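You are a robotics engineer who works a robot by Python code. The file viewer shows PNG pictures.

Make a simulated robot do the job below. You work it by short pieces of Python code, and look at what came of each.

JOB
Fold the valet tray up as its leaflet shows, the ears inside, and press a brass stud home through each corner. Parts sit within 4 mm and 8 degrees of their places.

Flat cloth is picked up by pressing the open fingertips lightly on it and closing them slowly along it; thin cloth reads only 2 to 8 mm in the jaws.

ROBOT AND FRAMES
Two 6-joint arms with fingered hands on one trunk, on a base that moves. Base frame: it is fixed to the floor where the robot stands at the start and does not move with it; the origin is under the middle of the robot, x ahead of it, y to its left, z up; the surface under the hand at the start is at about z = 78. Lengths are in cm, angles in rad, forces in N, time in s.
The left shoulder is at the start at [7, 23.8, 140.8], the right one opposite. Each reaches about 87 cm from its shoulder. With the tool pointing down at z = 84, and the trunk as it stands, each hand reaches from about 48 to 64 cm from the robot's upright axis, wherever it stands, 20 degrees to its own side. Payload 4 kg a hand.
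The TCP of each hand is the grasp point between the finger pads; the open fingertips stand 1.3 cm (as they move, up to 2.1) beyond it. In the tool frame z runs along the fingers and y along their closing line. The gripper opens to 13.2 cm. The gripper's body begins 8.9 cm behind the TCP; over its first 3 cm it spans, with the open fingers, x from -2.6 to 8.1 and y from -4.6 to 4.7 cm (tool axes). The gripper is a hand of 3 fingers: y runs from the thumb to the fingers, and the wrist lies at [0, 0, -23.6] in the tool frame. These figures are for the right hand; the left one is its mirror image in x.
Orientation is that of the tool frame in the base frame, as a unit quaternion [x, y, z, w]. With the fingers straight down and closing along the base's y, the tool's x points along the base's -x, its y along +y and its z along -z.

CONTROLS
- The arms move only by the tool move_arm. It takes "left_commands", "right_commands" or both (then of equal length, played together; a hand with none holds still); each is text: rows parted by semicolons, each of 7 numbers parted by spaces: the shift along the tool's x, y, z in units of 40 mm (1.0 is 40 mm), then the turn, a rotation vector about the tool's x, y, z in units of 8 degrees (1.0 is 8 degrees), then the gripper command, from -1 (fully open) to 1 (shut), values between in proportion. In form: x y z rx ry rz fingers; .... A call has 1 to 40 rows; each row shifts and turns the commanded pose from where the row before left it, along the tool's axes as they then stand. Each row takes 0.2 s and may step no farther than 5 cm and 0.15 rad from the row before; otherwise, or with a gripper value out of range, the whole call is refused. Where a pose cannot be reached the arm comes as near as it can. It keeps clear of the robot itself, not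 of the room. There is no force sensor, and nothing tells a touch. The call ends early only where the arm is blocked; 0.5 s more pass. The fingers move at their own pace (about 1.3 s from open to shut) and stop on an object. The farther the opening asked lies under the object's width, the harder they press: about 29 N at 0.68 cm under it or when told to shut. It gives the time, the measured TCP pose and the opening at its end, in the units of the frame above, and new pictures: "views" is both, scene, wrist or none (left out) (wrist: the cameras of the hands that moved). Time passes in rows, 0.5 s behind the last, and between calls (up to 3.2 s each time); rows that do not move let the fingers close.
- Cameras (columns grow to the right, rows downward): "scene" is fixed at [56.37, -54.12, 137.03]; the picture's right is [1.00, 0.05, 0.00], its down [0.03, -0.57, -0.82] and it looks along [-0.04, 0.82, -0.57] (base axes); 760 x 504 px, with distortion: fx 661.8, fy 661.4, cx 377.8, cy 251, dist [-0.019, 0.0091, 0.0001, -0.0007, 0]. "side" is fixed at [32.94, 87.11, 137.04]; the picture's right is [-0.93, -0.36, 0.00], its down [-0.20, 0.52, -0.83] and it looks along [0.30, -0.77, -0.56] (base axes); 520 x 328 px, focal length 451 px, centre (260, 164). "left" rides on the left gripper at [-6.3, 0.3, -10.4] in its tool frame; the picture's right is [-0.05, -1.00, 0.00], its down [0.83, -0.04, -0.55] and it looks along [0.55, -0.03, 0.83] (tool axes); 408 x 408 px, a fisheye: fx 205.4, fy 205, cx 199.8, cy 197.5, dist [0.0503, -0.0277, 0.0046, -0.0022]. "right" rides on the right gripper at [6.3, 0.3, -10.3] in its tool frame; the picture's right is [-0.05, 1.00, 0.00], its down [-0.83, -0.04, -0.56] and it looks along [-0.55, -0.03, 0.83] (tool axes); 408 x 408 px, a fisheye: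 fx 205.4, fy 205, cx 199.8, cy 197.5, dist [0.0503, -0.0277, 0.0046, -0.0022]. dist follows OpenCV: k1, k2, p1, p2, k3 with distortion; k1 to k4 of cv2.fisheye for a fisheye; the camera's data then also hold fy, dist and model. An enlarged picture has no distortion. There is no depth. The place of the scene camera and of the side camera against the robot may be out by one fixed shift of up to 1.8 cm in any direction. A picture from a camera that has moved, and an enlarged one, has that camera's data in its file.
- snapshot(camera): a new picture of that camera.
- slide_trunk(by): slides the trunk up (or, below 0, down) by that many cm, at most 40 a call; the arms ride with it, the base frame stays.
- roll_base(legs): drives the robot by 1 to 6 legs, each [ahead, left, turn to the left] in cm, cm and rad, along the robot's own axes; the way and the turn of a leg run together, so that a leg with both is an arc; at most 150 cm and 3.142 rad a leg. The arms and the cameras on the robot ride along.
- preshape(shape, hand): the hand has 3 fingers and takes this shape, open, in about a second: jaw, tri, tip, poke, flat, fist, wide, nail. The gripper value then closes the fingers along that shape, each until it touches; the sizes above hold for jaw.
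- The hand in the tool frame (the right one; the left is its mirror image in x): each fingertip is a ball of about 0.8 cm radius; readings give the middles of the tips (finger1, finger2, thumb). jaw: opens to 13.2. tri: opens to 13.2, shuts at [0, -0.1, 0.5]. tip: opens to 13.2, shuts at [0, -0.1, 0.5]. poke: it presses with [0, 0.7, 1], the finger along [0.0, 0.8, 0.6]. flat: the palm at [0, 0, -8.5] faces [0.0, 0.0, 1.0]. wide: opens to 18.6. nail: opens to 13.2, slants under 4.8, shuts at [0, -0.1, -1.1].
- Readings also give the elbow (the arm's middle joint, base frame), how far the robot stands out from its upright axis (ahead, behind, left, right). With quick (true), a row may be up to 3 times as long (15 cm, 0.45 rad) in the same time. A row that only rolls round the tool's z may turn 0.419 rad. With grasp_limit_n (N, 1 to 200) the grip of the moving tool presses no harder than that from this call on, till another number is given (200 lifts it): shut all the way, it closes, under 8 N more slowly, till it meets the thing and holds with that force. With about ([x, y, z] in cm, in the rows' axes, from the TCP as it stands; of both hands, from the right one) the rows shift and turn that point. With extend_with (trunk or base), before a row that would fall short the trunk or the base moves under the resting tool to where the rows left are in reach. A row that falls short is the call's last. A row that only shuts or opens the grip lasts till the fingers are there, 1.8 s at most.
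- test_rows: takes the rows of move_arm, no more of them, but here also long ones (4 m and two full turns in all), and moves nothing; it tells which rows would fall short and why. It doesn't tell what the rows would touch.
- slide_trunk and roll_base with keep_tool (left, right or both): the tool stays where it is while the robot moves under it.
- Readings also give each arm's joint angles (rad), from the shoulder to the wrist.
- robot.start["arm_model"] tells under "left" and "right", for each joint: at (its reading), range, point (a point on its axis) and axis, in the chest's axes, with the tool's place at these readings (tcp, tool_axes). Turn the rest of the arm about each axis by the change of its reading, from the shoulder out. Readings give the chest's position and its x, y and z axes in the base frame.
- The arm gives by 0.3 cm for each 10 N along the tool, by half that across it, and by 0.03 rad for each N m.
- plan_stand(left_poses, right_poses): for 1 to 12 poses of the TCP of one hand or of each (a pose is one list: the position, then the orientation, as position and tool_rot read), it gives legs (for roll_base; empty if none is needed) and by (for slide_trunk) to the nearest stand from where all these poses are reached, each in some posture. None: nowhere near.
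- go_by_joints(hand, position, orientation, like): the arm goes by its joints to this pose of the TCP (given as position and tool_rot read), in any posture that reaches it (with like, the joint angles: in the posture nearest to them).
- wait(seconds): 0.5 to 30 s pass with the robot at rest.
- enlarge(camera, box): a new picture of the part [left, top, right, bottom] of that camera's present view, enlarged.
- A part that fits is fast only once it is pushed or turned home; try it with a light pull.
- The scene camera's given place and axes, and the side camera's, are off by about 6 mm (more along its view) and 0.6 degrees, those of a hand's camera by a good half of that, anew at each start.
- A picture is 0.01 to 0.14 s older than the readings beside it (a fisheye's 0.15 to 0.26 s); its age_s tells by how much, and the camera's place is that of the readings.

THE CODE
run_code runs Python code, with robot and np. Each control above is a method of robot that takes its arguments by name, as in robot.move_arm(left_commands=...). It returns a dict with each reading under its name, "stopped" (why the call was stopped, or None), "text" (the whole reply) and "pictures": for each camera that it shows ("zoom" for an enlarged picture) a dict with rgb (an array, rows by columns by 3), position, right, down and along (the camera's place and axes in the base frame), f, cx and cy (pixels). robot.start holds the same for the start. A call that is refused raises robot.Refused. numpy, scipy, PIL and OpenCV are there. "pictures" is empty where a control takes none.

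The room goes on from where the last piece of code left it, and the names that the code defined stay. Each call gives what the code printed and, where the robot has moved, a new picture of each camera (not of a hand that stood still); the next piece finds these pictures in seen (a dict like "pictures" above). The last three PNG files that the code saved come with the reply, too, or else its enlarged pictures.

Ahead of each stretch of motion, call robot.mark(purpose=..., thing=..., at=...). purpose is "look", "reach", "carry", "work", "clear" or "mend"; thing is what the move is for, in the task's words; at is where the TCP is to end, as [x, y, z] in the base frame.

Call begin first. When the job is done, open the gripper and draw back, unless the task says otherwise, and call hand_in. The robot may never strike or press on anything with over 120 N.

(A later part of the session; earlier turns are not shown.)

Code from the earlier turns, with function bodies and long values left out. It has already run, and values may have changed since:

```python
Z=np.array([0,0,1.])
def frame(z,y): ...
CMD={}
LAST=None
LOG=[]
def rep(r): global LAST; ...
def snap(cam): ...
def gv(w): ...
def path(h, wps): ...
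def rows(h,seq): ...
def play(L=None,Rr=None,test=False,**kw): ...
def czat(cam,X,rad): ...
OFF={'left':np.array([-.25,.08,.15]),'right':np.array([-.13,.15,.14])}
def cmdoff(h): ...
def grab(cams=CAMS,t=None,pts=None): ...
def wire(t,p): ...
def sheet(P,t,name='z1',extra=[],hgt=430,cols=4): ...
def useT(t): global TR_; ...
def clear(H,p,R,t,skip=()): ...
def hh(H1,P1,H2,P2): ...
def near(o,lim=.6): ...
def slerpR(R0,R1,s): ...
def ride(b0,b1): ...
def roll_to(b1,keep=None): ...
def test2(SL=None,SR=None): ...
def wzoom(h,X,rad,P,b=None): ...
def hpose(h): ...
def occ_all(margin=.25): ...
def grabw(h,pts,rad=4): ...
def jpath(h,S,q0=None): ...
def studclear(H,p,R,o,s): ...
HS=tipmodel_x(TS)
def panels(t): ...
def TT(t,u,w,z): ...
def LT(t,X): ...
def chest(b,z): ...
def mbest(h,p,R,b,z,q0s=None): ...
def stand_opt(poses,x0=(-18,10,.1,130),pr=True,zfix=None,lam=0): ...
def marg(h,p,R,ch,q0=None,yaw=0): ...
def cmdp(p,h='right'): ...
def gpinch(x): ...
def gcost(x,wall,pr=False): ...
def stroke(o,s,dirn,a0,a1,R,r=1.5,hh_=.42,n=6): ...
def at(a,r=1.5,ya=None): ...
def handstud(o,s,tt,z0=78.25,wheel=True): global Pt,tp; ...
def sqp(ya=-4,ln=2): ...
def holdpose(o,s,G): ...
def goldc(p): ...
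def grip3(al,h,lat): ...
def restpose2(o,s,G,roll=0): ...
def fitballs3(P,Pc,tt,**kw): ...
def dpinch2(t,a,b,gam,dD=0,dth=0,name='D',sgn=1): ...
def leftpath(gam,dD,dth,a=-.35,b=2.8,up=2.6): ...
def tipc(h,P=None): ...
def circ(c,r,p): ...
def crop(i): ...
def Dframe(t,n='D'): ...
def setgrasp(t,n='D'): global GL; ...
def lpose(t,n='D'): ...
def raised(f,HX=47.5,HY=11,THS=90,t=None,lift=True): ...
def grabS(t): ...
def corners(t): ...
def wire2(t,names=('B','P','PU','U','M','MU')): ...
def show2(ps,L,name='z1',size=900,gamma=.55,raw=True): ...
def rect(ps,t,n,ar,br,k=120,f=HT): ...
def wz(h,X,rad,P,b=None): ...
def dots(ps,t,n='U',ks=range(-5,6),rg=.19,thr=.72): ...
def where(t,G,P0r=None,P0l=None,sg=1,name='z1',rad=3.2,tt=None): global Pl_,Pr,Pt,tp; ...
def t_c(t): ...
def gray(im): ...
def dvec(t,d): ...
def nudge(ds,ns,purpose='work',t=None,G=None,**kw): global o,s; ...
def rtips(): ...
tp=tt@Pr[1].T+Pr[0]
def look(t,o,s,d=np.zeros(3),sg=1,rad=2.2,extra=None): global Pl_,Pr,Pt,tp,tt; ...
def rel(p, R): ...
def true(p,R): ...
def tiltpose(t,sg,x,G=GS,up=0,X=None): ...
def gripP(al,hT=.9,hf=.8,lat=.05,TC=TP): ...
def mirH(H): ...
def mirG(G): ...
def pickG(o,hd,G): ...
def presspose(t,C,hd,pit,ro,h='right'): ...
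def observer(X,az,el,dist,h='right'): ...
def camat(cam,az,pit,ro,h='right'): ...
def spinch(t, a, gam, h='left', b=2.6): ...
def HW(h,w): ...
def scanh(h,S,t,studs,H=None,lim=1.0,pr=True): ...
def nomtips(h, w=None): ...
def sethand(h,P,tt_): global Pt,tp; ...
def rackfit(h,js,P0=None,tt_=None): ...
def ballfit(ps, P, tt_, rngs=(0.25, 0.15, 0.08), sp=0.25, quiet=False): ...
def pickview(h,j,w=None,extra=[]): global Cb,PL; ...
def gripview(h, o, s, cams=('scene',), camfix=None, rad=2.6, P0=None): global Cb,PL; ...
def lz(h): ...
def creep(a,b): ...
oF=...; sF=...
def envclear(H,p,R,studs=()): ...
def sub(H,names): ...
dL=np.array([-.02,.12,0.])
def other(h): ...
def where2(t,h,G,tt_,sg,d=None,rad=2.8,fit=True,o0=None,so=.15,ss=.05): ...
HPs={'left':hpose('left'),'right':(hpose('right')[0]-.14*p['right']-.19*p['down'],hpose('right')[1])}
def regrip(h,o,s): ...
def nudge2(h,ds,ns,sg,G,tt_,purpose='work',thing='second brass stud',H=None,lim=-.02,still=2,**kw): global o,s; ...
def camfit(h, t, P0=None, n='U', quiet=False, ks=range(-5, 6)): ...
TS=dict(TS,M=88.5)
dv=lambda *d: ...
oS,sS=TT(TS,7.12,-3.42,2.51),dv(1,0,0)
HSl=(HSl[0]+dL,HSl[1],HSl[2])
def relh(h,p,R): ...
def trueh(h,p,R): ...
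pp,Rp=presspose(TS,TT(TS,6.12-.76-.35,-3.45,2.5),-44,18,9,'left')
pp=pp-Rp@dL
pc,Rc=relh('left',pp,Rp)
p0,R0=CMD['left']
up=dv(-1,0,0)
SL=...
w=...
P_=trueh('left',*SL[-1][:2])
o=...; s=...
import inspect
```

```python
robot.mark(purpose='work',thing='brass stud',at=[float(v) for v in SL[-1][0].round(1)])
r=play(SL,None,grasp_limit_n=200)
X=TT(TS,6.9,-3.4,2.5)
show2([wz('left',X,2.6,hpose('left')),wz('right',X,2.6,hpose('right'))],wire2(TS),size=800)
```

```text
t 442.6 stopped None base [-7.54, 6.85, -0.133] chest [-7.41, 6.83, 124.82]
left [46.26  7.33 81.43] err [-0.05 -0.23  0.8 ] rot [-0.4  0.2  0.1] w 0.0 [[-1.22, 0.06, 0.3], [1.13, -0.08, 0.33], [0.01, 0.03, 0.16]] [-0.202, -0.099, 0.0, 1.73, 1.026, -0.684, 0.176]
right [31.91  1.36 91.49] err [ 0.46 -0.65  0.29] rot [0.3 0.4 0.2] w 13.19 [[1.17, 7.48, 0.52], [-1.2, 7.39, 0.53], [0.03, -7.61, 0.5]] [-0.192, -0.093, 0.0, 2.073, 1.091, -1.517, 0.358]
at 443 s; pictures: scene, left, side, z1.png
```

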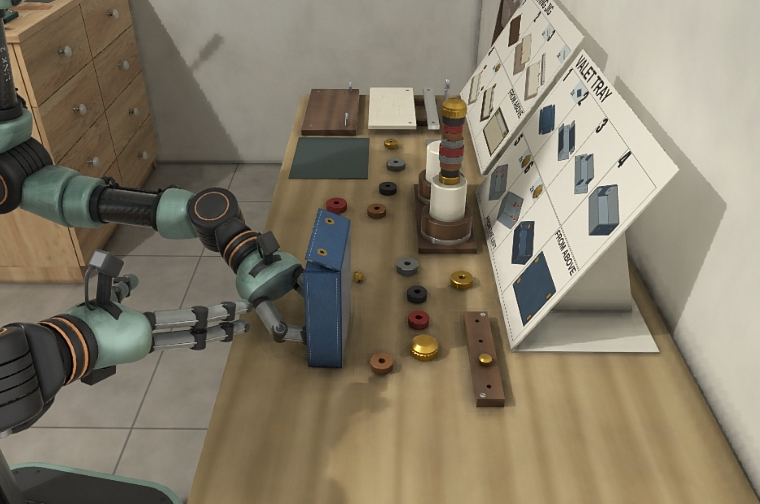

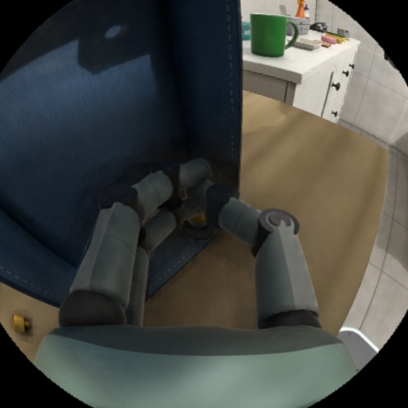

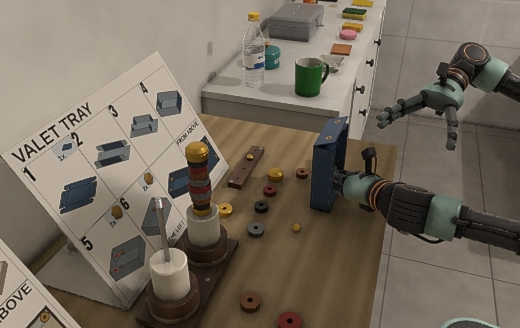

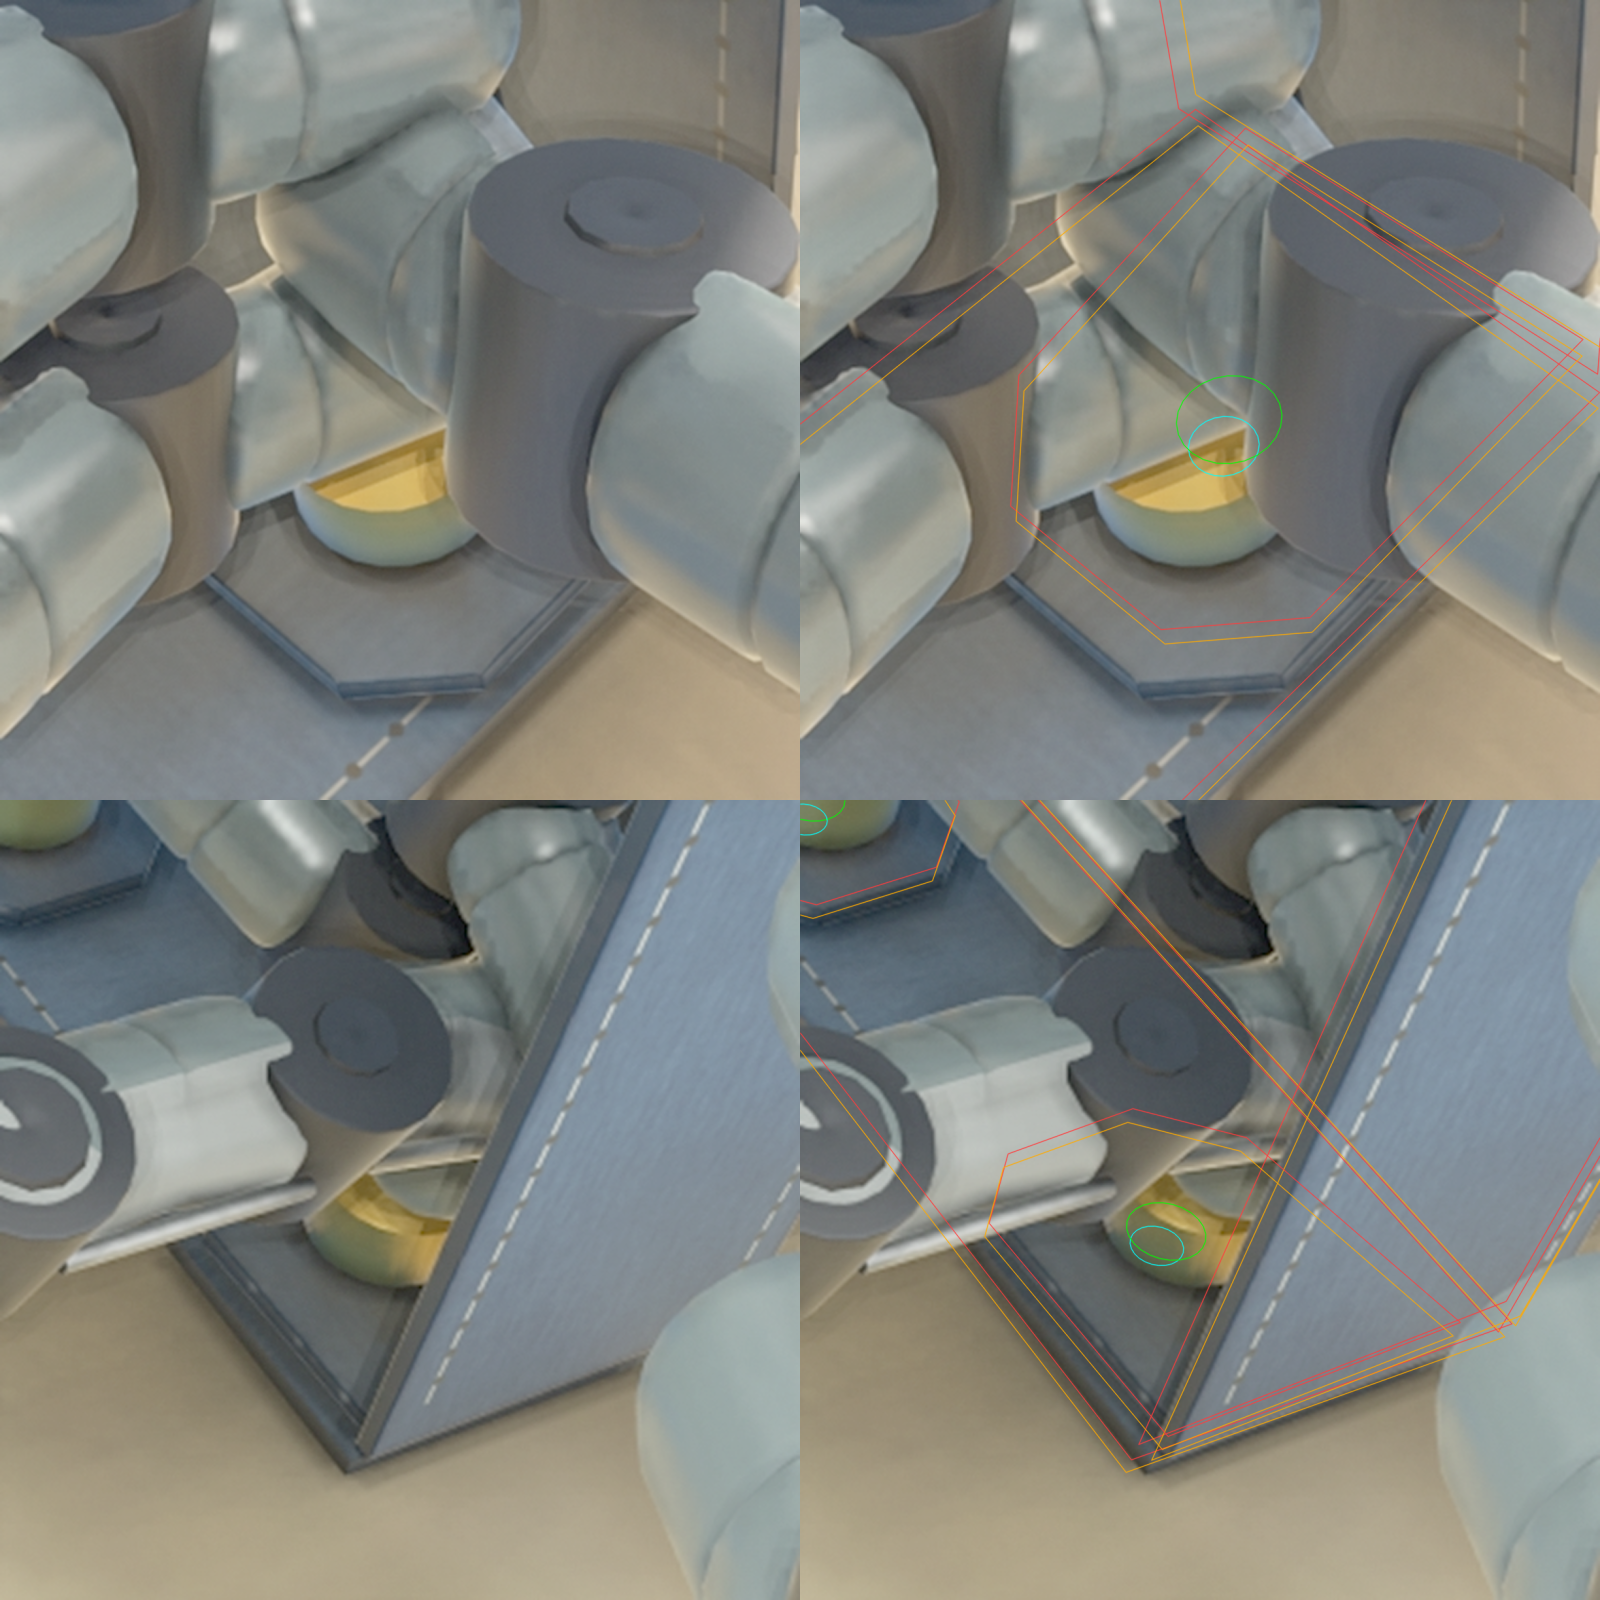

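```python
def mpinch(t,a,gam,n='M',b=2.6):
    o,e1,e2,nn=panels(t)[n];z=-e2*np.cos(np.radians(gam))+e1*np.sin(np.radians(gam));return o+a*e1+b*e2-.4*z,frame(z,-nn)
def flat(t,cx,cy,th): return dict(t,cx=cx,cy=cy,th=th,z=78.15,pit=0,rx=0,ry=0)
print(panels(TS)['B'])
p0,R0=mpinch(TS,0,45);print(p0,R0.round(2))
TL=flat(TS,43,0,-90);print(panels(TL)['B'])
p1,R1=mpinch(TL,0,45);print(p1,R1.round(2))
GF=grip3(22,.68,.17);pF,RF=restpose2(oF,sF,GF,-5);print(pF,RF.round(2))
for b in [(-8,24,0),(-8,28,0),(-8,28,.1),(-12,26,.1),(-4,28,0),(-12,30,0)]:
  for z in (125,132):
    print(b,z,[mbest('right',p,R,np.array(b,float),z)[0] for p,R in[(p0,R0),(p0+10*Z,R0),(p1+15*Z,R1),(p1,R1),(pF,RF)]])
print({k:v for k,v in LAST.items() if k not in('pictures','text')})
```

```text
(array([48.87119728, 11.01427225, 85.65      ]), array([-1.61288333e-02,  2.74278670e-04, -9.99869884e-01]), array([1.70030290e-02, 9.99855438e-01, 6.81691406e-19]), array([-0.99972534,  0.01700082,  0.01613117]))
[45.89989612  5.48853054 85.97929359] [[ 0.72  0.01  0.7 ]
 [ 0.01 -1.    0.01]
 [ 0.7  -0.   -0.72]]
(array([43.  ,  0.  , 78.15]), array([1.000000e+00, 6.123234e-17, 0.000000e+00]), array([ 6.123234e-17, -1.000000e+00,  0.000000e+00]), array([0., 0., 1.]))
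[42.71715729  5.57546402 81.03185483] [[-0.71 -0.    0.71]
 [-0.02  1.   -0.02]
 [-0.71 -0.03 -0.71]]
[49.26699767 24.66121304 79.81671854] [[-0.13  0.98  0.13]
 [ 0.9   0.06  0.44]
 [ 0.42  0.17 -0.89]]
(-8, 24, 0) 125 [-0.1, -0.2, -0.31, -0.12, -0.13]
(-8, 24, 0) 132 [-0.04, -0.13, -0.23, -0.05, -0.09]
(-8, 28, 0) 125 [0.1, 0.08, -0.01, 0.07, -0.05]
(-8, 28, 0) 132 [0.12, 0.1, 0.03, 0.1, -0.02]
(-8, 28, 0.1) 125 [0.3, 0.15, 0.05, 0.24, 0.05]
(-8, 28, 0.1) 132 [0.27, 0.28, 0.18, 0.22, 0.07]
(-12, 26, 0.1) 125 [0.2, 0.21, 0.14, 0.16, 0.07]
(-12, 26, 0.1) 132 [0.2, 0.21, 0.15, 0.16, 0.09]
(-4, 28, 0) 125 [0.09, 0.05, -0.06, 0.06, -0.11]
(-4, 28, 0) 132 [0.11, 0.08, -0.0, 0.09, -0.07]
(-12, 30, 0) 125 [0.2, 0.21, 0.17, 0.17, 0.06]
(-12, 30, 0) 132 [0.2, 0.2, 0.17, 0.17, 0.09]
{'stopped': None, 'time_s': 442.6, 'left_position': [46.26, 7.33, 81.43], 'left_tool_rot': [0.357, 0.726, -0.177, 0.561], 'left_grip_width': 0.0, 'left_shape': 'tip', 'left_fingertips': [[-1.22, 0.06, 0.3], [1.13, -0.08, 0.33], [0.01, 0.03, 0.16]], 'left_joint angles': [-0.202, -0.099, 0.0, 1.73, 1.026, -0.684, 0.176], 'left_elbow': [-0.94, 26.94, 92.82], 'right_position': [31.91, 1.36, 91.49], 'right_tool_rot': [0.675, 0.463, 0.471, -0.329], 'right_grip_width': 13.19, 'right_shape': 'tip', 'right_fingertips': [[1.17, 7.48, 0.52], [-1.2, 7.39, 0.53], [0.03, -7.61, 0.5]], 'right_joint angles': [-0.192, -0.093, 0.0, 2.073, 1.091, -1.517, 0.358], 'right_elbow': [-6.61, -13.94, 93.11], "left joints allow a turn about the tool's z of": [3.142, -2.793], 'trunk travel left (down, up)': [-69.4, 24.6], 'robot x, y, heading': [-7.54, 6.85, -0.133], 'stands out': [55.1, 24.3, 29.7, 29.8], 'chest position': [-7.41, 6.83, 124.82], 'chest axes': [[0.9909, -0.1344, -0.0002], [0.1344, 0.9909, 0.0005], [0.0001, -0.0005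, 1.0]]}
at 443 s; pictures: none, as the robot has not moved
```

```python
PS=[(p0,R0),(p0+10*Z,R0),(p1+13*Z,R1),(p1,R1),(pF,RF)]
b_=np.array([-12,30,.1]);Q0=[mbest('right',p,R,b_,128) for p,R in PS]
for q in Q0: print(q)
x=stand_opt([('right',p,R,q[1]) for (p,R),q in zip(PS,Q0)],x0=(-12,28,.15,126),lam=.002)
print([(l['time_s'],l['robot x, y, heading'],l['chest position'][2]) for i,l in enumerate(LOG) if i and 'robot x, y, heading' in l and 'robot x, y, heading' in LOG[i-1] and np.linalg.norm(np.array(l['robot x, y, heading'])-LOG[i-1]['robot x, y, heading'])>1])
```

```text
(0.37, array([-0.07,  0.2 ,  0.  ,  1.94,  0.08, -1.11,  1.75]))
(0.33, array([ 0.05,  0.27,  0.  ,  2.15,  0.14, -1.43,  1.79]))
(0.26, array([-0.09,  0.23,  0.  ,  2.23,  0.06, -1.36, -1.35]))
(0.32, array([-0.2 ,  0.15,  0.  ,  1.91, -0.01, -0.94, -1.39]))
(0.15, array([ 0.49, -0.06,  0.  ,  1.16,  0.38, -1.46,  0.02]))
stand [-24.29  36.01   0.3  123.32] margin 0.458
    right 0.76 [ 0.03  0.78  0.    1.73  0.46 -1.01  2.05]
    right 0.61 [ 0.1   0.98  0.    1.88  0.62 -1.19  2.15]
    right 0.49 [-0.08  1.09  0.    1.99  0.56 -1.1  -0.81]
    right 0.74 [-0.1   0.72  0.    1.74  0.32 -0.91 -1.03]
    right 0.49 [ 0.76  0.32  0.    0.79  0.67 -1.41 -0.05]
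[(15.6, [-3.02, 11.59, -0.002], 140.76), (44.5, [-3.08, 21.32, 0.001], 140.76), (69.5, [-2.8, 18.14, -0.004], 140.73), (104.3, [-6.32, 13.23, 0.158], 128.86), (148.0, [-8.94, 31.76, 0.158], 128.76), (163.4, [-2.07, 6.93, 0.35], 128.67), (284.3, [-4.56, 21.81, 0.35], 137.49), (349.8, [-3.29, 13.44, -0.149], 137.47), (367.9, [-26.85, 16.28, -0.022], 124.83), (400.3, [-7.54, 6.85, -0.133], 124.82)]
at 443 s; pictures: none, as the robot has not moved
```

```python
pc,Rc=CMD['left'];print(pc,OFF['left'])
R_o=presspose(None,np.zeros(3),45,22,4,'left')[1]
S1=path('left',[(3,pc+[0,0,1.9],Rc,1),(3,pc+[-1.6,1.3,3.0],Rc,1),(4,pc+[-5.2,4.2,4.2],slerpR(Rc,R_o,.6),1)])
w,m=scanh('left',S1,TS,[1],H=HSl,lim=.9)
if m>.03 and test2(S1):
    robot.mark(purpose='clear',thing='brass stud',at=[float(v) for v in S1[-1][0].round(1)])
    r=play(S1+[S1[-1]],None)
    for h in('left','right'): c=cmdoff(h);print(h,OFF[h],c)
    ps=[wz(h,TT(TS,6.9,s_*3.4,2.5),2.0,hpose(h)) for h in('left','right') for s_ in(1,-1)]
    show2(ps,[],size=480,raw=False)
```

```text
[46.3104581   7.56430724 80.62779196] [-0.03 -0.24 -0.05]
0 {'B': (0.56, 'f+1mid'), 'M': (0.52, 'f+1ball'), 'MU': (0.82, 'f-1ball')}
1 {'B': (0.57, 'f+1mid'), 'M': (0.52, 'f+1ball')}
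2 {'B': (0.58, 'f+1mid'), 'M': (0.52, 'f+1ball')}
3 {'B': (0.85, 'f+1mid'), 'M': (0.74, 'f+1ball')}
9 {'hand': (-0.33, 'wrist')}
least clearance -0.33 margin -0.9
at 443 s; pictures: none, as the robot has not moved
```

```python
for (p,R,g),mq in zip(S1,jpath('left',S1)): print(p.round(1),mq,hh(HSl,(p+OFF['left'],R),HW('right',13.2),hpose('right')))
print(Rc.round(2));print(R_o.round(2));print(presspose(None,np.zeros(3),-45,22,4,'left')[1].round(2))
```

```text
[46.3  7.6 81.4] (0.08, array([-0.19, -0.09,  0.  ,  1.72,  1.03, -0.69,  0.17])) (10.32, 'Tprox', 'f-1ball')
[46.3  7.6 82. ] (0.08, array([-0.19, -0.09,  0.  ,  1.74,  1.01, -0.7 ,  0.2 ])) (9.9, 'Tprox', 'f-1ball')
[46.3  7.6 82.5] (0.08, array([-0.2 , -0.1 ,  0.  ,  1.76,  0.99, -0.71,  0.22])) (9.57, 'Tprox', 'f-1ball')
[46.   7.8 82.9] (0.08, array([-0.21, -0.09,  0.  ,  1.78,  0.98, -0.71,  0.24])) (9.46, 'Tprox', 'f-1ball')
[45.4  8.3 83.3] (0.09, array([-0.23, -0.08,  0.  ,  1.81,  0.98, -0.72,  0.25])) (9.61, 'Tprox', 'f-1ball')
[44.7  8.9 83.6] (0.11, array([-0.25, -0.07,  0.  ,  1.84,  0.99, -0.72,  0.26])) (9.9, 'Tprox', 'f-1ball')
[44.   9.5 84. ] (-0.07, array([-0.36, -0.24,  0.  ,  1.92,  0.75, -0.56,  0.37])) (8.8, 'palm', 'Tball')
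[43.1 10.1 84.3] (-0.3, array([-0.44, -0.4 ,  0.  ,  1.95,  0.6 , -0.4 ,  0.43])) (5.6, 'wrist', 'Tnail')
[42.2 10.9 84.6] (-0.6, array([-0.48, -0.4 ,  0.  ,  1.93,  0.61, -0.25,  0.5 ])) (2.38, 'wrist', 'Tnail')
[41.1 11.8 84.8] (-0.9, array([-0.5 , -0.4 ,  0.  ,  1.9 ,  0.5 , -0.1 ,  0.68])) (-0.33, 'wrist', 'Tnail')
[[-0.11  0.72  0.69]
 [ 0.33  0.68 -0.66]
 [-0.94  0.15 -0.31]]
[[-0.31 -0.69  0.66]
 [-0.21  0.72  0.66]
 [-0.92  0.06 -0.37]]
[[-0.21  0.72  0.66]
 [ 0.31  0.69 -0.66]
 [-0.92  0.06 -0.37]]
at 443 s; pictures: none, as the robot has not moved
```

```python
R_o=presspose(None,np.zeros(3),-45,24,4,'left')[1]
S1=path('left',[(3,pc+[0,0,1.9],Rc,1),(3,pc+[-1.6,1.3,3.0],Rc,1),(4,pc+[-5.2,4.2,4.2],slerpR(Rc,R_o,.6),1)])
w,m=scanh('left',S1,TS,[1],H=HSl,lim=.9)
if w>.3 and m>.03 and test2(S1):
    robot.mark(purpose='clear',thing='brass stud',at=[float(v) for v in S1[-1][0].round(1)])
    r=play(S1+[S1[-1]],None)
    for h in('left','right'): c=cmdoff(h);print(h,OFF[h],c)
    ps=[wz(h,TT(TS,6.9,s_*3.4,2.5),2.0,hpose(h)) for h in('left','right') for s_ in(1,-1)]
    show2(ps,[],size=480,raw=False)
```

```text
0 {'B': (0.56, 'f+1mid'), 'M': (0.52, 'f+1ball'), 'MU': (0.82, 'f-1ball')}
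1 {'B': (0.57, 'f+1mid'), 'M': (0.52, 'f+1ball')}
2 {'B': (0.58, 'f+1mid'), 'M': (0.52, 'f+1ball')}
3 {'B': (0.85, 'f+1mid'), 'M': (0.74, 'f+1ball')}
least clearance 0.52 margin 0.08
t 445.3 stopped None base [-7.54, 6.85, -0.133] chest [-7.17, 7.05, 124.91]
left [41.06 11.6  84.99] err [-0.05 -0.16  0.16] rot [-0.   0.2 -0.1] w 0.0 [[-1.22, 0.06, 0.3], [1.13, -0.08, 0.33], [0.01, 0.03, 0.16]] [-0.375, 0.026, 0.0, 2.035, 0.925, -0.777, 0.471]
right [32.03  1.33 91.62] err [ 0.58 -0.68  0.42] rot [0.2 0.4 0.3] w 13.19 [[1.17, 7.48, 0.52], [-1.2, 7.39, 0.53], [0.03, -7.61, 0.5]] [-0.192, -0.093, 0.0, 2.073, 1.091, -1.517, 0.358]
left [-0.03 -0.24 -0.05] (array([-0.03, -0.09,  0.11]), array([-0.03, -0.08,  0.05]))
right [ 0.59 -0.59  0.25] (array([ 0.62, -0.63,  0.31]), array([-0.04, -0.04,  0.09]))
at 446 s; pictures: scene, left, side, z1.png
```

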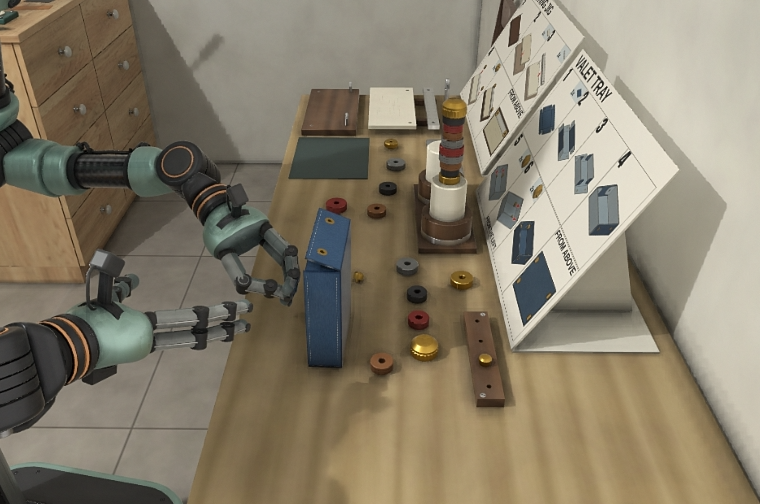

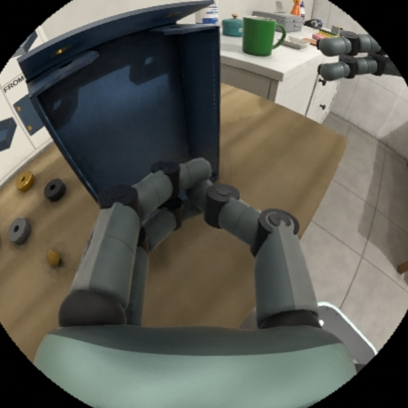

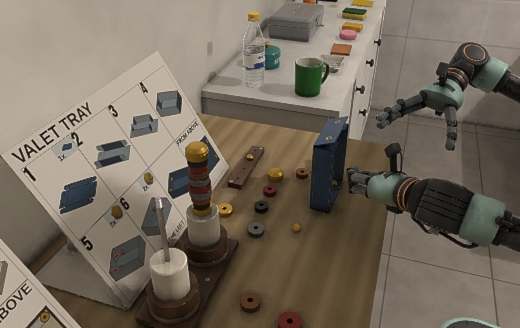

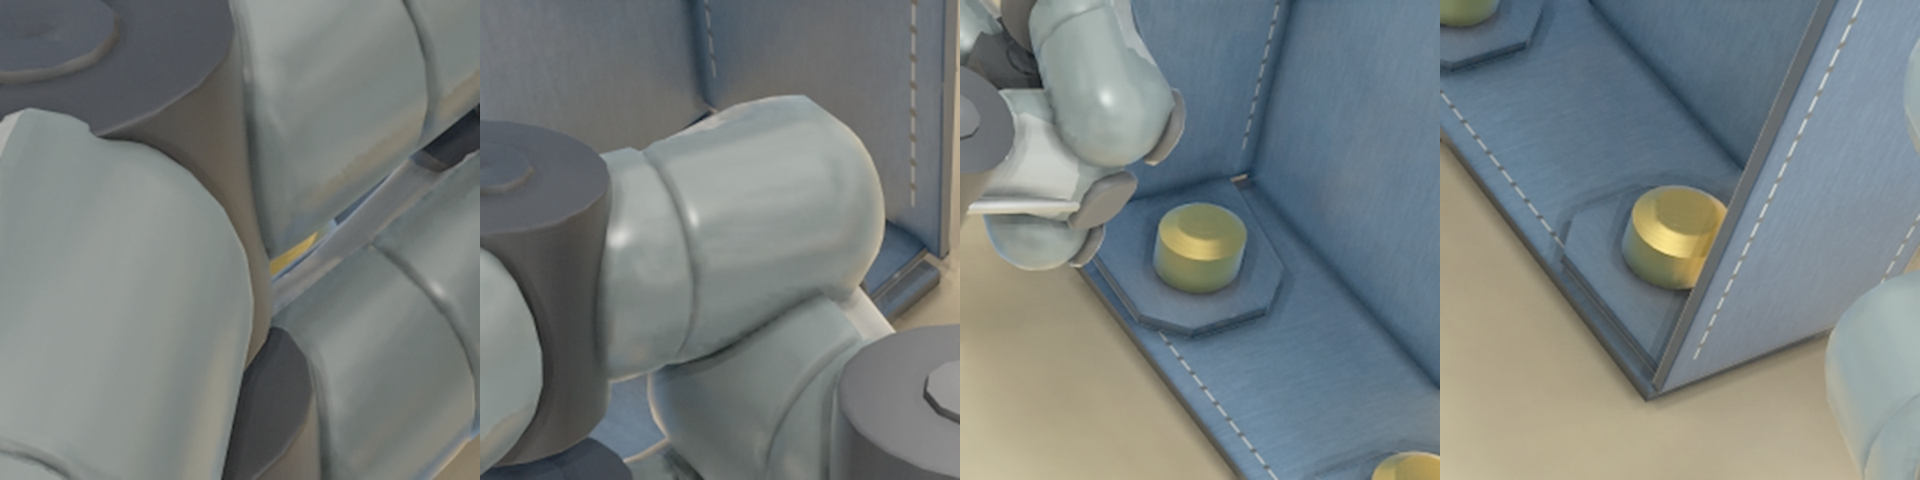

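```python
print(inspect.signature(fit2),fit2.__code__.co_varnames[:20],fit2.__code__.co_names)
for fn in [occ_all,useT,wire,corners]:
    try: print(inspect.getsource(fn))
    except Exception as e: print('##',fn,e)
OFF['left']=cmdoff('left')[0];OFF['right']=cmdoff('right')[0]
P=grab(('scene','side'),TS)+grabw('right',[TT(TS,5,0,2),TT(TS,-5,0,2)],6)+grabw('left',[TT(TS,-5,0,2)],6)
sheet(P,TS)
```

```text
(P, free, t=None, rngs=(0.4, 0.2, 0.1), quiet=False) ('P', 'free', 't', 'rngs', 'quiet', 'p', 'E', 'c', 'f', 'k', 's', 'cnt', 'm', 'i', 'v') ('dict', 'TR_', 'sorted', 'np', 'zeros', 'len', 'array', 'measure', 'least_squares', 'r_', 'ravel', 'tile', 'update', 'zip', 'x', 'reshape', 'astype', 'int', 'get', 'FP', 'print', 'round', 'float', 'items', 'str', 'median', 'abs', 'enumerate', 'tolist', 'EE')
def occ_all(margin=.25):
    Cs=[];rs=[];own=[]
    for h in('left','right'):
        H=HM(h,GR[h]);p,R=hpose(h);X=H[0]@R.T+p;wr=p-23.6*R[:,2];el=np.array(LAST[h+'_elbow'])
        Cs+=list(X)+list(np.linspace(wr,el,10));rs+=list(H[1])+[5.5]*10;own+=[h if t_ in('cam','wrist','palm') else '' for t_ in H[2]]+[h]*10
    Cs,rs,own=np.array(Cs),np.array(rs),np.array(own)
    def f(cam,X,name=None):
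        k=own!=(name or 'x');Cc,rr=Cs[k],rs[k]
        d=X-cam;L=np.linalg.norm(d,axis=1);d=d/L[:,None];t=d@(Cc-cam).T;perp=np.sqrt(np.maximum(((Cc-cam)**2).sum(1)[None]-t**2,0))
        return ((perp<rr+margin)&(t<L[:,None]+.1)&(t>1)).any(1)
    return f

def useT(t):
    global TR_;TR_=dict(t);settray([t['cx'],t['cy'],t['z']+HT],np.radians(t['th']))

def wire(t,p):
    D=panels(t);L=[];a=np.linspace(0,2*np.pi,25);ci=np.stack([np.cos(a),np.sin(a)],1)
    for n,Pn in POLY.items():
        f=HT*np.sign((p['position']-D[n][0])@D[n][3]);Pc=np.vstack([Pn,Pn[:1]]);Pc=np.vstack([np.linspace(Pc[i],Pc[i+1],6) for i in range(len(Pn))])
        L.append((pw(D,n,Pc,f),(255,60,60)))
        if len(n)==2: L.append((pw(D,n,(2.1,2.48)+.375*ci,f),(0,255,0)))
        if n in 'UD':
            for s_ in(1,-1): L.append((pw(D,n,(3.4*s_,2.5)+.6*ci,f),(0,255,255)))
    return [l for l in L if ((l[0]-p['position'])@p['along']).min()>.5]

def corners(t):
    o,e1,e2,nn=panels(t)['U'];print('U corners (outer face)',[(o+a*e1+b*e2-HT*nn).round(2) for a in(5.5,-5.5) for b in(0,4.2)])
at 449 s; pictures: scene, side, z1.png
```

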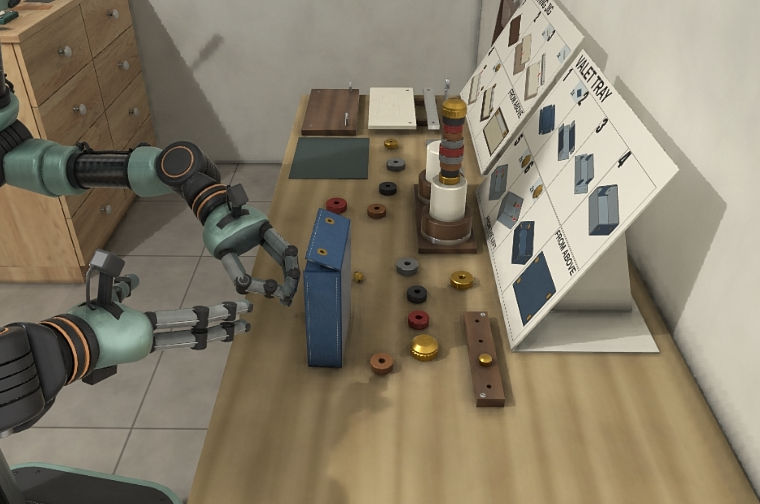

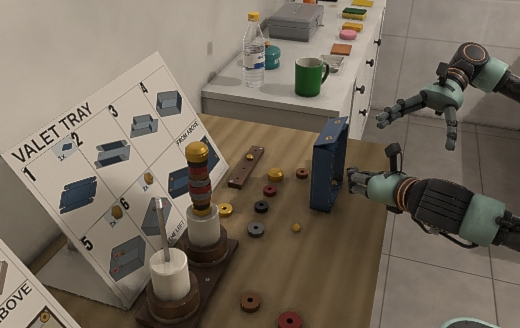

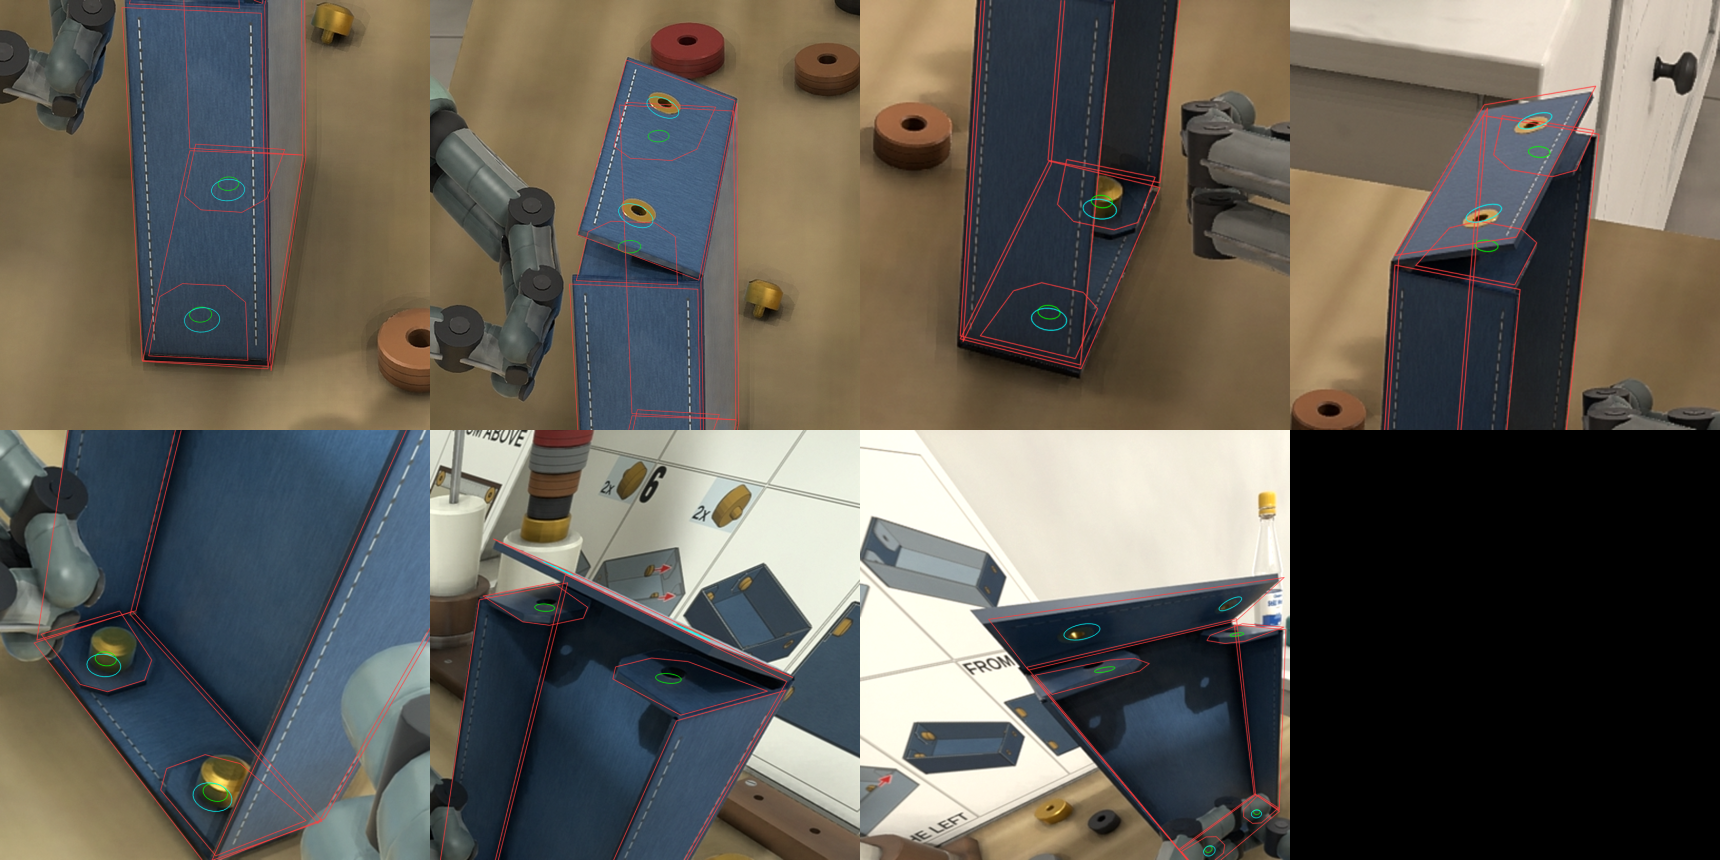

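```python
B0=np.array(LAST['robot x, y, heading']);B1=np.array([-12,28,.15])
pr_,Rr_=hpose('right');q=LAST['right_joint angles']
for s in np.linspace(0,1,6):
    b=B0+(B1-B0)*s;m,q=marg('right',pr_,Rr_,chest(b,124.9),q,b[2]);f=ride(B0,b);pl,Rl=f(*hpose('left'))
    c=dict(clear(HSl,pl,Rl,TS));c.update(envclear(HSl,pl,Rl,[1]))
    print(b.round(2),round(m,2),q.round(2),pl.round(1),min(c.items(),key=lambda kv:kv[1][0]))
print([mbest('right',p,R,B1,124.9) for p,R in PS])
print(near(clear(HW('right',3),p0,R0,TS),2))
```

```text
[-7.54  6.85 -0.13] 0.06 [-0.19 -0.11  0.    2.07  1.07 -1.51  0.34] [41.1 11.7 84.9] ('P', (2.33, 'f+1mid'))
[-8.43 11.08 -0.08] 0.37 [-0.2   0.19  0.    2.06  1.31 -1.33  0.41] [39.8 18.6 84.9] ('table', (3.0, 'wrist'))
[-9.32 15.31 -0.02] 0.45 [-0.25  0.51  0.    2.04  1.58 -1.11  0.38] [38.4 25.6 84.9] ('table', (3.0, 'wrist'))
[-10.22  19.54   0.04] 0.49 [-0.35  0.82  0.    1.99  1.92 -0.89  0.22] [36.9 32.5 84.9] ('table', (3.0, 'wrist'))
[-11.11  23.77   0.09] 0.36 [-0.54  1.17  0.    1.92  2.47 -0.71 -0.17] [35.2 39.4 84.9] ('table', (3.0, 'wrist'))
[-12.    28.     0.15] -0.17 [-0.65  1.33  0.    1.75  2.86 -0.83 -0.49] [33.3 46.2 84.9] ('table', (3.0, 'wrist'))
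[(0.4, array([-0.08,  0.23,  0.  ,  2.06,  0.06, -1.22,  1.82])), (0.25, array([ 0.07,  0.3 ,  0.  ,  2.24,  0.14, -1.54,  1.86])), (0.17, array([-0.07,  0.26,  0.  ,  2.32,  0.05, -1.48, -1.3 ])), (0.33, array([-0.22,  0.16,  0.  ,  2.03, -0.04, -1.04, -1.33])), (0.16, array([ 0.46, -0.05,  0.  ,  1.3 ,  0.38, -1.55,  0.1 ]))]
{'B': (1.67, 'Tnail'), 'M': (1.44, 'f-1ball')}
at 449 s; pictures: none, as the robot has not moved
```

```python
Rm=slerpR(CMD['right'][1],R0,.58);pm=np.array([37.5,-.5,92.5])
S=path('right',[(8,cmdp(pm),Rm,gv(4))])
w,m=scanh('right',S,TS,[1],lim=3)
q=jpath('right',S)[-1][1];ok=True
for s in np.linspace(0,1,6):
    b=B0+(B1-B0)*s;mm,q=marg('right',pm,Rm,chest(b,124.9),q,b[2]);print(b.round(2),round(mm,2),q.round(2));ok&=mm>.03
if w>1.5 and m>.02 and ok and test2(None,S):
    robot.mark(purpose='reach',thing='valet tray',at=[float(v) for v in p0.round(1)])
    r=play(None,S);r=roll_to(B1,keep='right')
```

```text
least clearance 3.0 margin -0.54
[-7.54  6.85 -0.13] -0.56 [-0.24 -0.4   0.    2.23  0.45 -1.39  0.74]
[-8.43 11.08 -0.08] -0.19 [-0.26 -0.36  0.    2.32  0.33 -1.35  0.84]
[-9.32 15.31 -0.02] 0.15 [-0.25  0.11  0.    2.33  0.55 -1.21  1.2 ]
[-10.22  19.54   0.04] 0.16 [-0.33  0.62  0.    2.32  0.71 -0.91  1.54]
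[-11.11  23.77   0.09] 0.2 [-0.61  1.35  0.    2.29  0.36 -0.38  2.43]
[-12.    28.     0.15] -0.42 [-0.72  1.49  0.    2.2  -0.12 -0.36  3.  ]
at 449 s; pictures: none, as the robot has not moved
```

```python
qo=np.array([-0.45,1.,0,1.95,2.2,-0.8,0.])
x=stand_opt([('right',p,R,q[1]) for (p,R),q in zip(PS,Q0)]+[('right',pr_,Rr_,qo)],x0=(-14,26,.12,124.9),zfix=124.9,lam=.004)
for b in [(-15,27,.1),(-16,28,.08),(-18,28,.1),(-14,26,.13)]:
    print(b,[round(float(marg('right',p,R,chest(b,124.9),q,b[2])[0]),2) for (p,R),q in list(zip(PS,[q[1] for q in Q0]))+[((pr_,Rr_),qo)]])
```

```text
stand [-1.977e+01  4.200e+01  1.200e-01  1.249e+02] margin 0.373
    right 0.78 [ 0.11  0.61  0.    1.67  0.48 -1.01  1.77]
    right 0.65 [ 0.21  0.75  0.    1.84  0.59 -1.23  1.87]
    right 0.54 [ 0.05  0.82  0.    1.95  0.54 -1.15 -1.15]
    right 0.75 [-0.02  0.57  0.    1.68  0.38 -0.88 -1.34]
    right 0.45 [ 0.77  0.2   0.    0.76  0.6  -1.43 -0.16]
    right 0.48 [-0.03  1.05  0.    1.11  2.35 -1.41 -0.21]
(-15, 27, 0.1) [0.25, 0.27, 0.23, 0.21, 0.14, 0.47]
(-16, 28, 0.08) [0.26, 0.28, 0.24, 0.22, 0.14, 0.59]
(-18, 28, 0.1) [0.29, 0.32, 0.29, 0.25, 0.18, 0.61]
(-14, 26, 0.13) [0.26, 0.29, 0.23, 0.21, 0.13, 0.21]
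at 449 s; pictures: none, as the robot has not moved
```

```python
B1=np.array([-18,28,.1]);q=LAST['right_joint angles'];ok=True
for s in np.linspace(0,1,9):
    b=B0+(B1-B0)*s;m,q=marg('right',pr_,Rr_,chest(b,124.9),q,b[2]);f=ride(B0,b);pl,Rl=f(*hpose('left'))
    c=dict(clear(HSl,pl,Rl,TS));c.update(envclear(HSl,pl,Rl,[1]));o=hh(HSl,(pl,Rl),HW('right',13.2),(pr_,Rr_))
    print(b.round(2),round(m,2),q.round(2),pl.round(1),min(c.items(),key=lambda kv:kv[1][0]),o);ok&=m>.03 and o[0]>2
if ok:
    robot.mark(purpose='reach',thing='valet tray',at=[float(v) for v in p0.round(1)])
    r=roll_to(B1,keep='right')
```

```text
[-7.54  6.85 -0.13] 0.06 [-0.19 -0.11  0.    2.07  1.07 -1.51  0.34] [41.1 11.7 84.9] ('P', (2.33, 'f+1mid')) (11.67, 'palm', 'Tball')
[-8.85  9.49 -0.1 ] 0.24 [-0.16  0.06  0.    2.04  1.21 -1.42  0.39] [39.6 15.7 84.9] ('table', (3.0, 'wrist')) (13.6, 'Tprox', 'Tball')
[-10.16  12.14  -0.07] 0.4 [-0.15  0.23  0.    2.01  1.34 -1.32  0.41] [38.1 19.8 84.9] ('table', (3.0, 'wrist')) (15.98, 'Tprox', 'Tball')
[-11.46  14.78  -0.05] 0.52 [-0.14  0.38  0.    1.97  1.48 -1.23  0.4 ] [36.6 23.8 84.9] ('table', (3.0, 'wrist')) (18.91, 'Tprox', 'Tball')
[-12.77  17.42  -0.02] 0.57 [-0.14  0.52  0.    1.92  1.63 -1.15  0.36] [35.  27.9 84.9] ('table', (3.0, 'wrist')) (22.21, 'Tprox', 'Tball')
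[-1.408e+01  2.007e+01  1.000e-02] 0.62 [-0.15  0.66  0.    1.86  1.77 -1.09  0.29] [33.3 31.9 84.9] ('table', (3.0, 'wrist')) (25.73, 'Tprox', 'Tball')
[-15.39  22.71   0.04] 0.69 [-0.16  0.77  0.    1.79  1.93 -1.05  0.21] [31.7 35.9 84.9] ('table', (3.0, 'wrist')) (29.41, 'Tprox', 'Tball')
[-16.69  25.36   0.07] 0.76 [-0.18  0.88  0.    1.72  2.08 -1.02  0.11] [29.9 39.9 84.9] ('table', (3.0, 'wrist')) (33.2, 'Tprox', 'Tball')
[-18.   28.    0.1] 0.61 [-0.2   0.97  0.    1.63  2.22 -1.03  0.02] [28.2 43.9 84.9] ('table', (3.0, 'wrist')) (37.06, 'Tprox', 'Tnail')
t 454.9 stopped None base [-17.45, 28.33, 0.092] chest [-17.68, 28.19, 124.77]
left [28.33 43.62 85.1 ] err [-0.55 -0.35  0.27] rot [-0.   0.2  0.3] w 0.0 [[-1.22, 0.06, 0.3], [1.13, -0.08, 0.33], [0.01, 0.03, 0.16]] [-0.374, 0.024, 0.0, 2.035, 0.923, -0.777, 0.473]
right [31.98  1.3  91.51] err [ 0.53 -0.71  0.31] rot [0.4 0.2 0.4] w 13.19 [[1.17, 7.48, 0.52], [-1.2, 7.39, 0.53], [0.03, -7.61, 0.5]] [-0.204, 0.979, 0.0, 1.62, 2.246, -1.051, -0.003]
left [-0.03 -0.09  0.11] (array([-0.5 , -0.08,  0.11]), array([-0.05, -0.28,  0.16]))
right [ 0.62 -0.63  0.31] (array([ 0.52, -0.63,  0.31]), array([ 0.02, -0.06, -0.01]))
at 455 s; pictures: scene, left, side
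```

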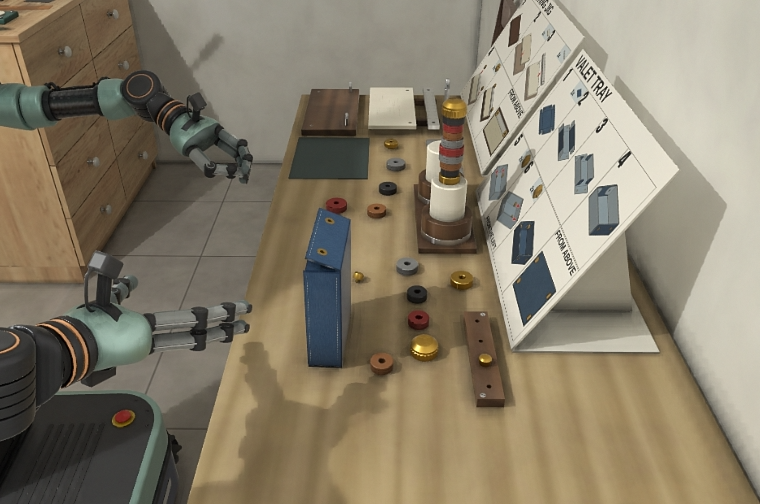

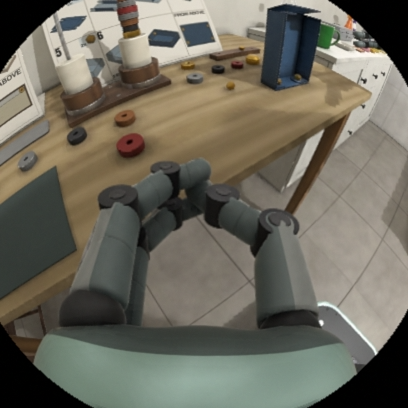

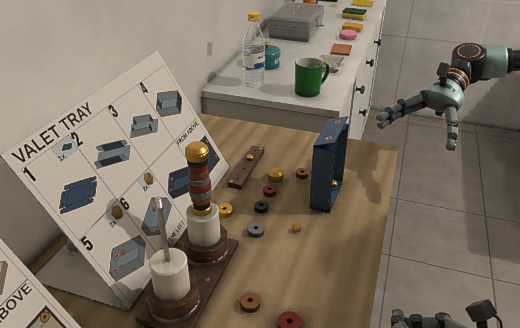

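```python
p0,R0=mpinch(TS,.5,45)
S=path('right',[(11,cmdp(p0-5*R0[:,2]),R0,gv(3)),(5,cmdp(p0),R0,gv(3))])
S=[(p,R,max(g,min(gv(3),-1+(i+1)*(1+gv(3))/8))) for i,(p,R,g) in enumerate(S)];S+=[S[-1]]
w,m=scanh('right',S,TS,[1],lim=1.5)
for mq in jpath('right',S)[::3]: print(mq)
if w>.9 and m>.05 and test2(None,S):
    robot.mark(purpose='reach',thing='valet tray',at=[float(v) for v in p0.round(1)])
    r=play(None,S);print(cmdoff('right'))
    P=grab(('scene','side'),TS,[p0])+grabw('right',[p0],4);sheet(P,TS,hgt=600,cols=3)
```

```text
11 {'M': (1.45, 'f+1ball')}
12 {'M': (1.43, 'f+1ball')}
13 {'M': (1.43, 'f+1ball')}
14 {'M': (1.44, 'f+1ball')}
15 {'M': (1.44, 'f+1ball')}
16 {'M': (1.44, 'f+1ball')}
least clearance 1.43 margin 0.29
(0.68, array([-0.23,  0.98,  0.  ,  1.71,  2.15, -0.89,  0.15]))
(0.56, array([-0.24,  0.92,  0.  ,  1.92,  1.55, -0.64,  0.86]))
(0.44, array([-0.12,  0.63,  0.  ,  2.04,  0.77, -0.91,  1.51]))
(0.42, array([ 0.03,  0.25,  0.  ,  2.03,  0.22, -1.24,  1.67]))
(0.3, array([ 0.11,  0.13,  0.  ,  1.92,  0.04, -1.27,  1.69]))
(0.29, array([ 0.15,  0.12,  0.  ,  1.79,  0.04, -1.18,  1.68]))
t 460.9 stopped None base [-17.44, 28.32, 0.092] chest [-17.57, 28.29, 124.74]
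left [28.44 43.78 84.98] err [-0.44 -0.19  0.15] rot [-0.1  0.2  0.2] w 0.0 [[-1.22, 0.06, 0.3], [1.13, -0.08, 0.33], [0.01, 0.03, 0.16]] [-0.375, 0.024, 0.0, 2.037, 0.923, -0.777, 0.473]
right [45.95  5.7  85.62] err [ 0.58 -0.42  0.45] rot [0.3 0.1 0.7] w 2.9 [[1.2, 2.3, 0.49], [-1.11, 2.29, 0.46], [0.02, -2.43, 0.45]] [0.138, 0.133, 0.0, 1.815, 0.063, -1.185, 1.682]
(array([ 0.47, -0.5 ,  0.31]), array([0.12, 0.09, 0.14]))
at 462 s; pictures: scene, right, side, z1.png
```

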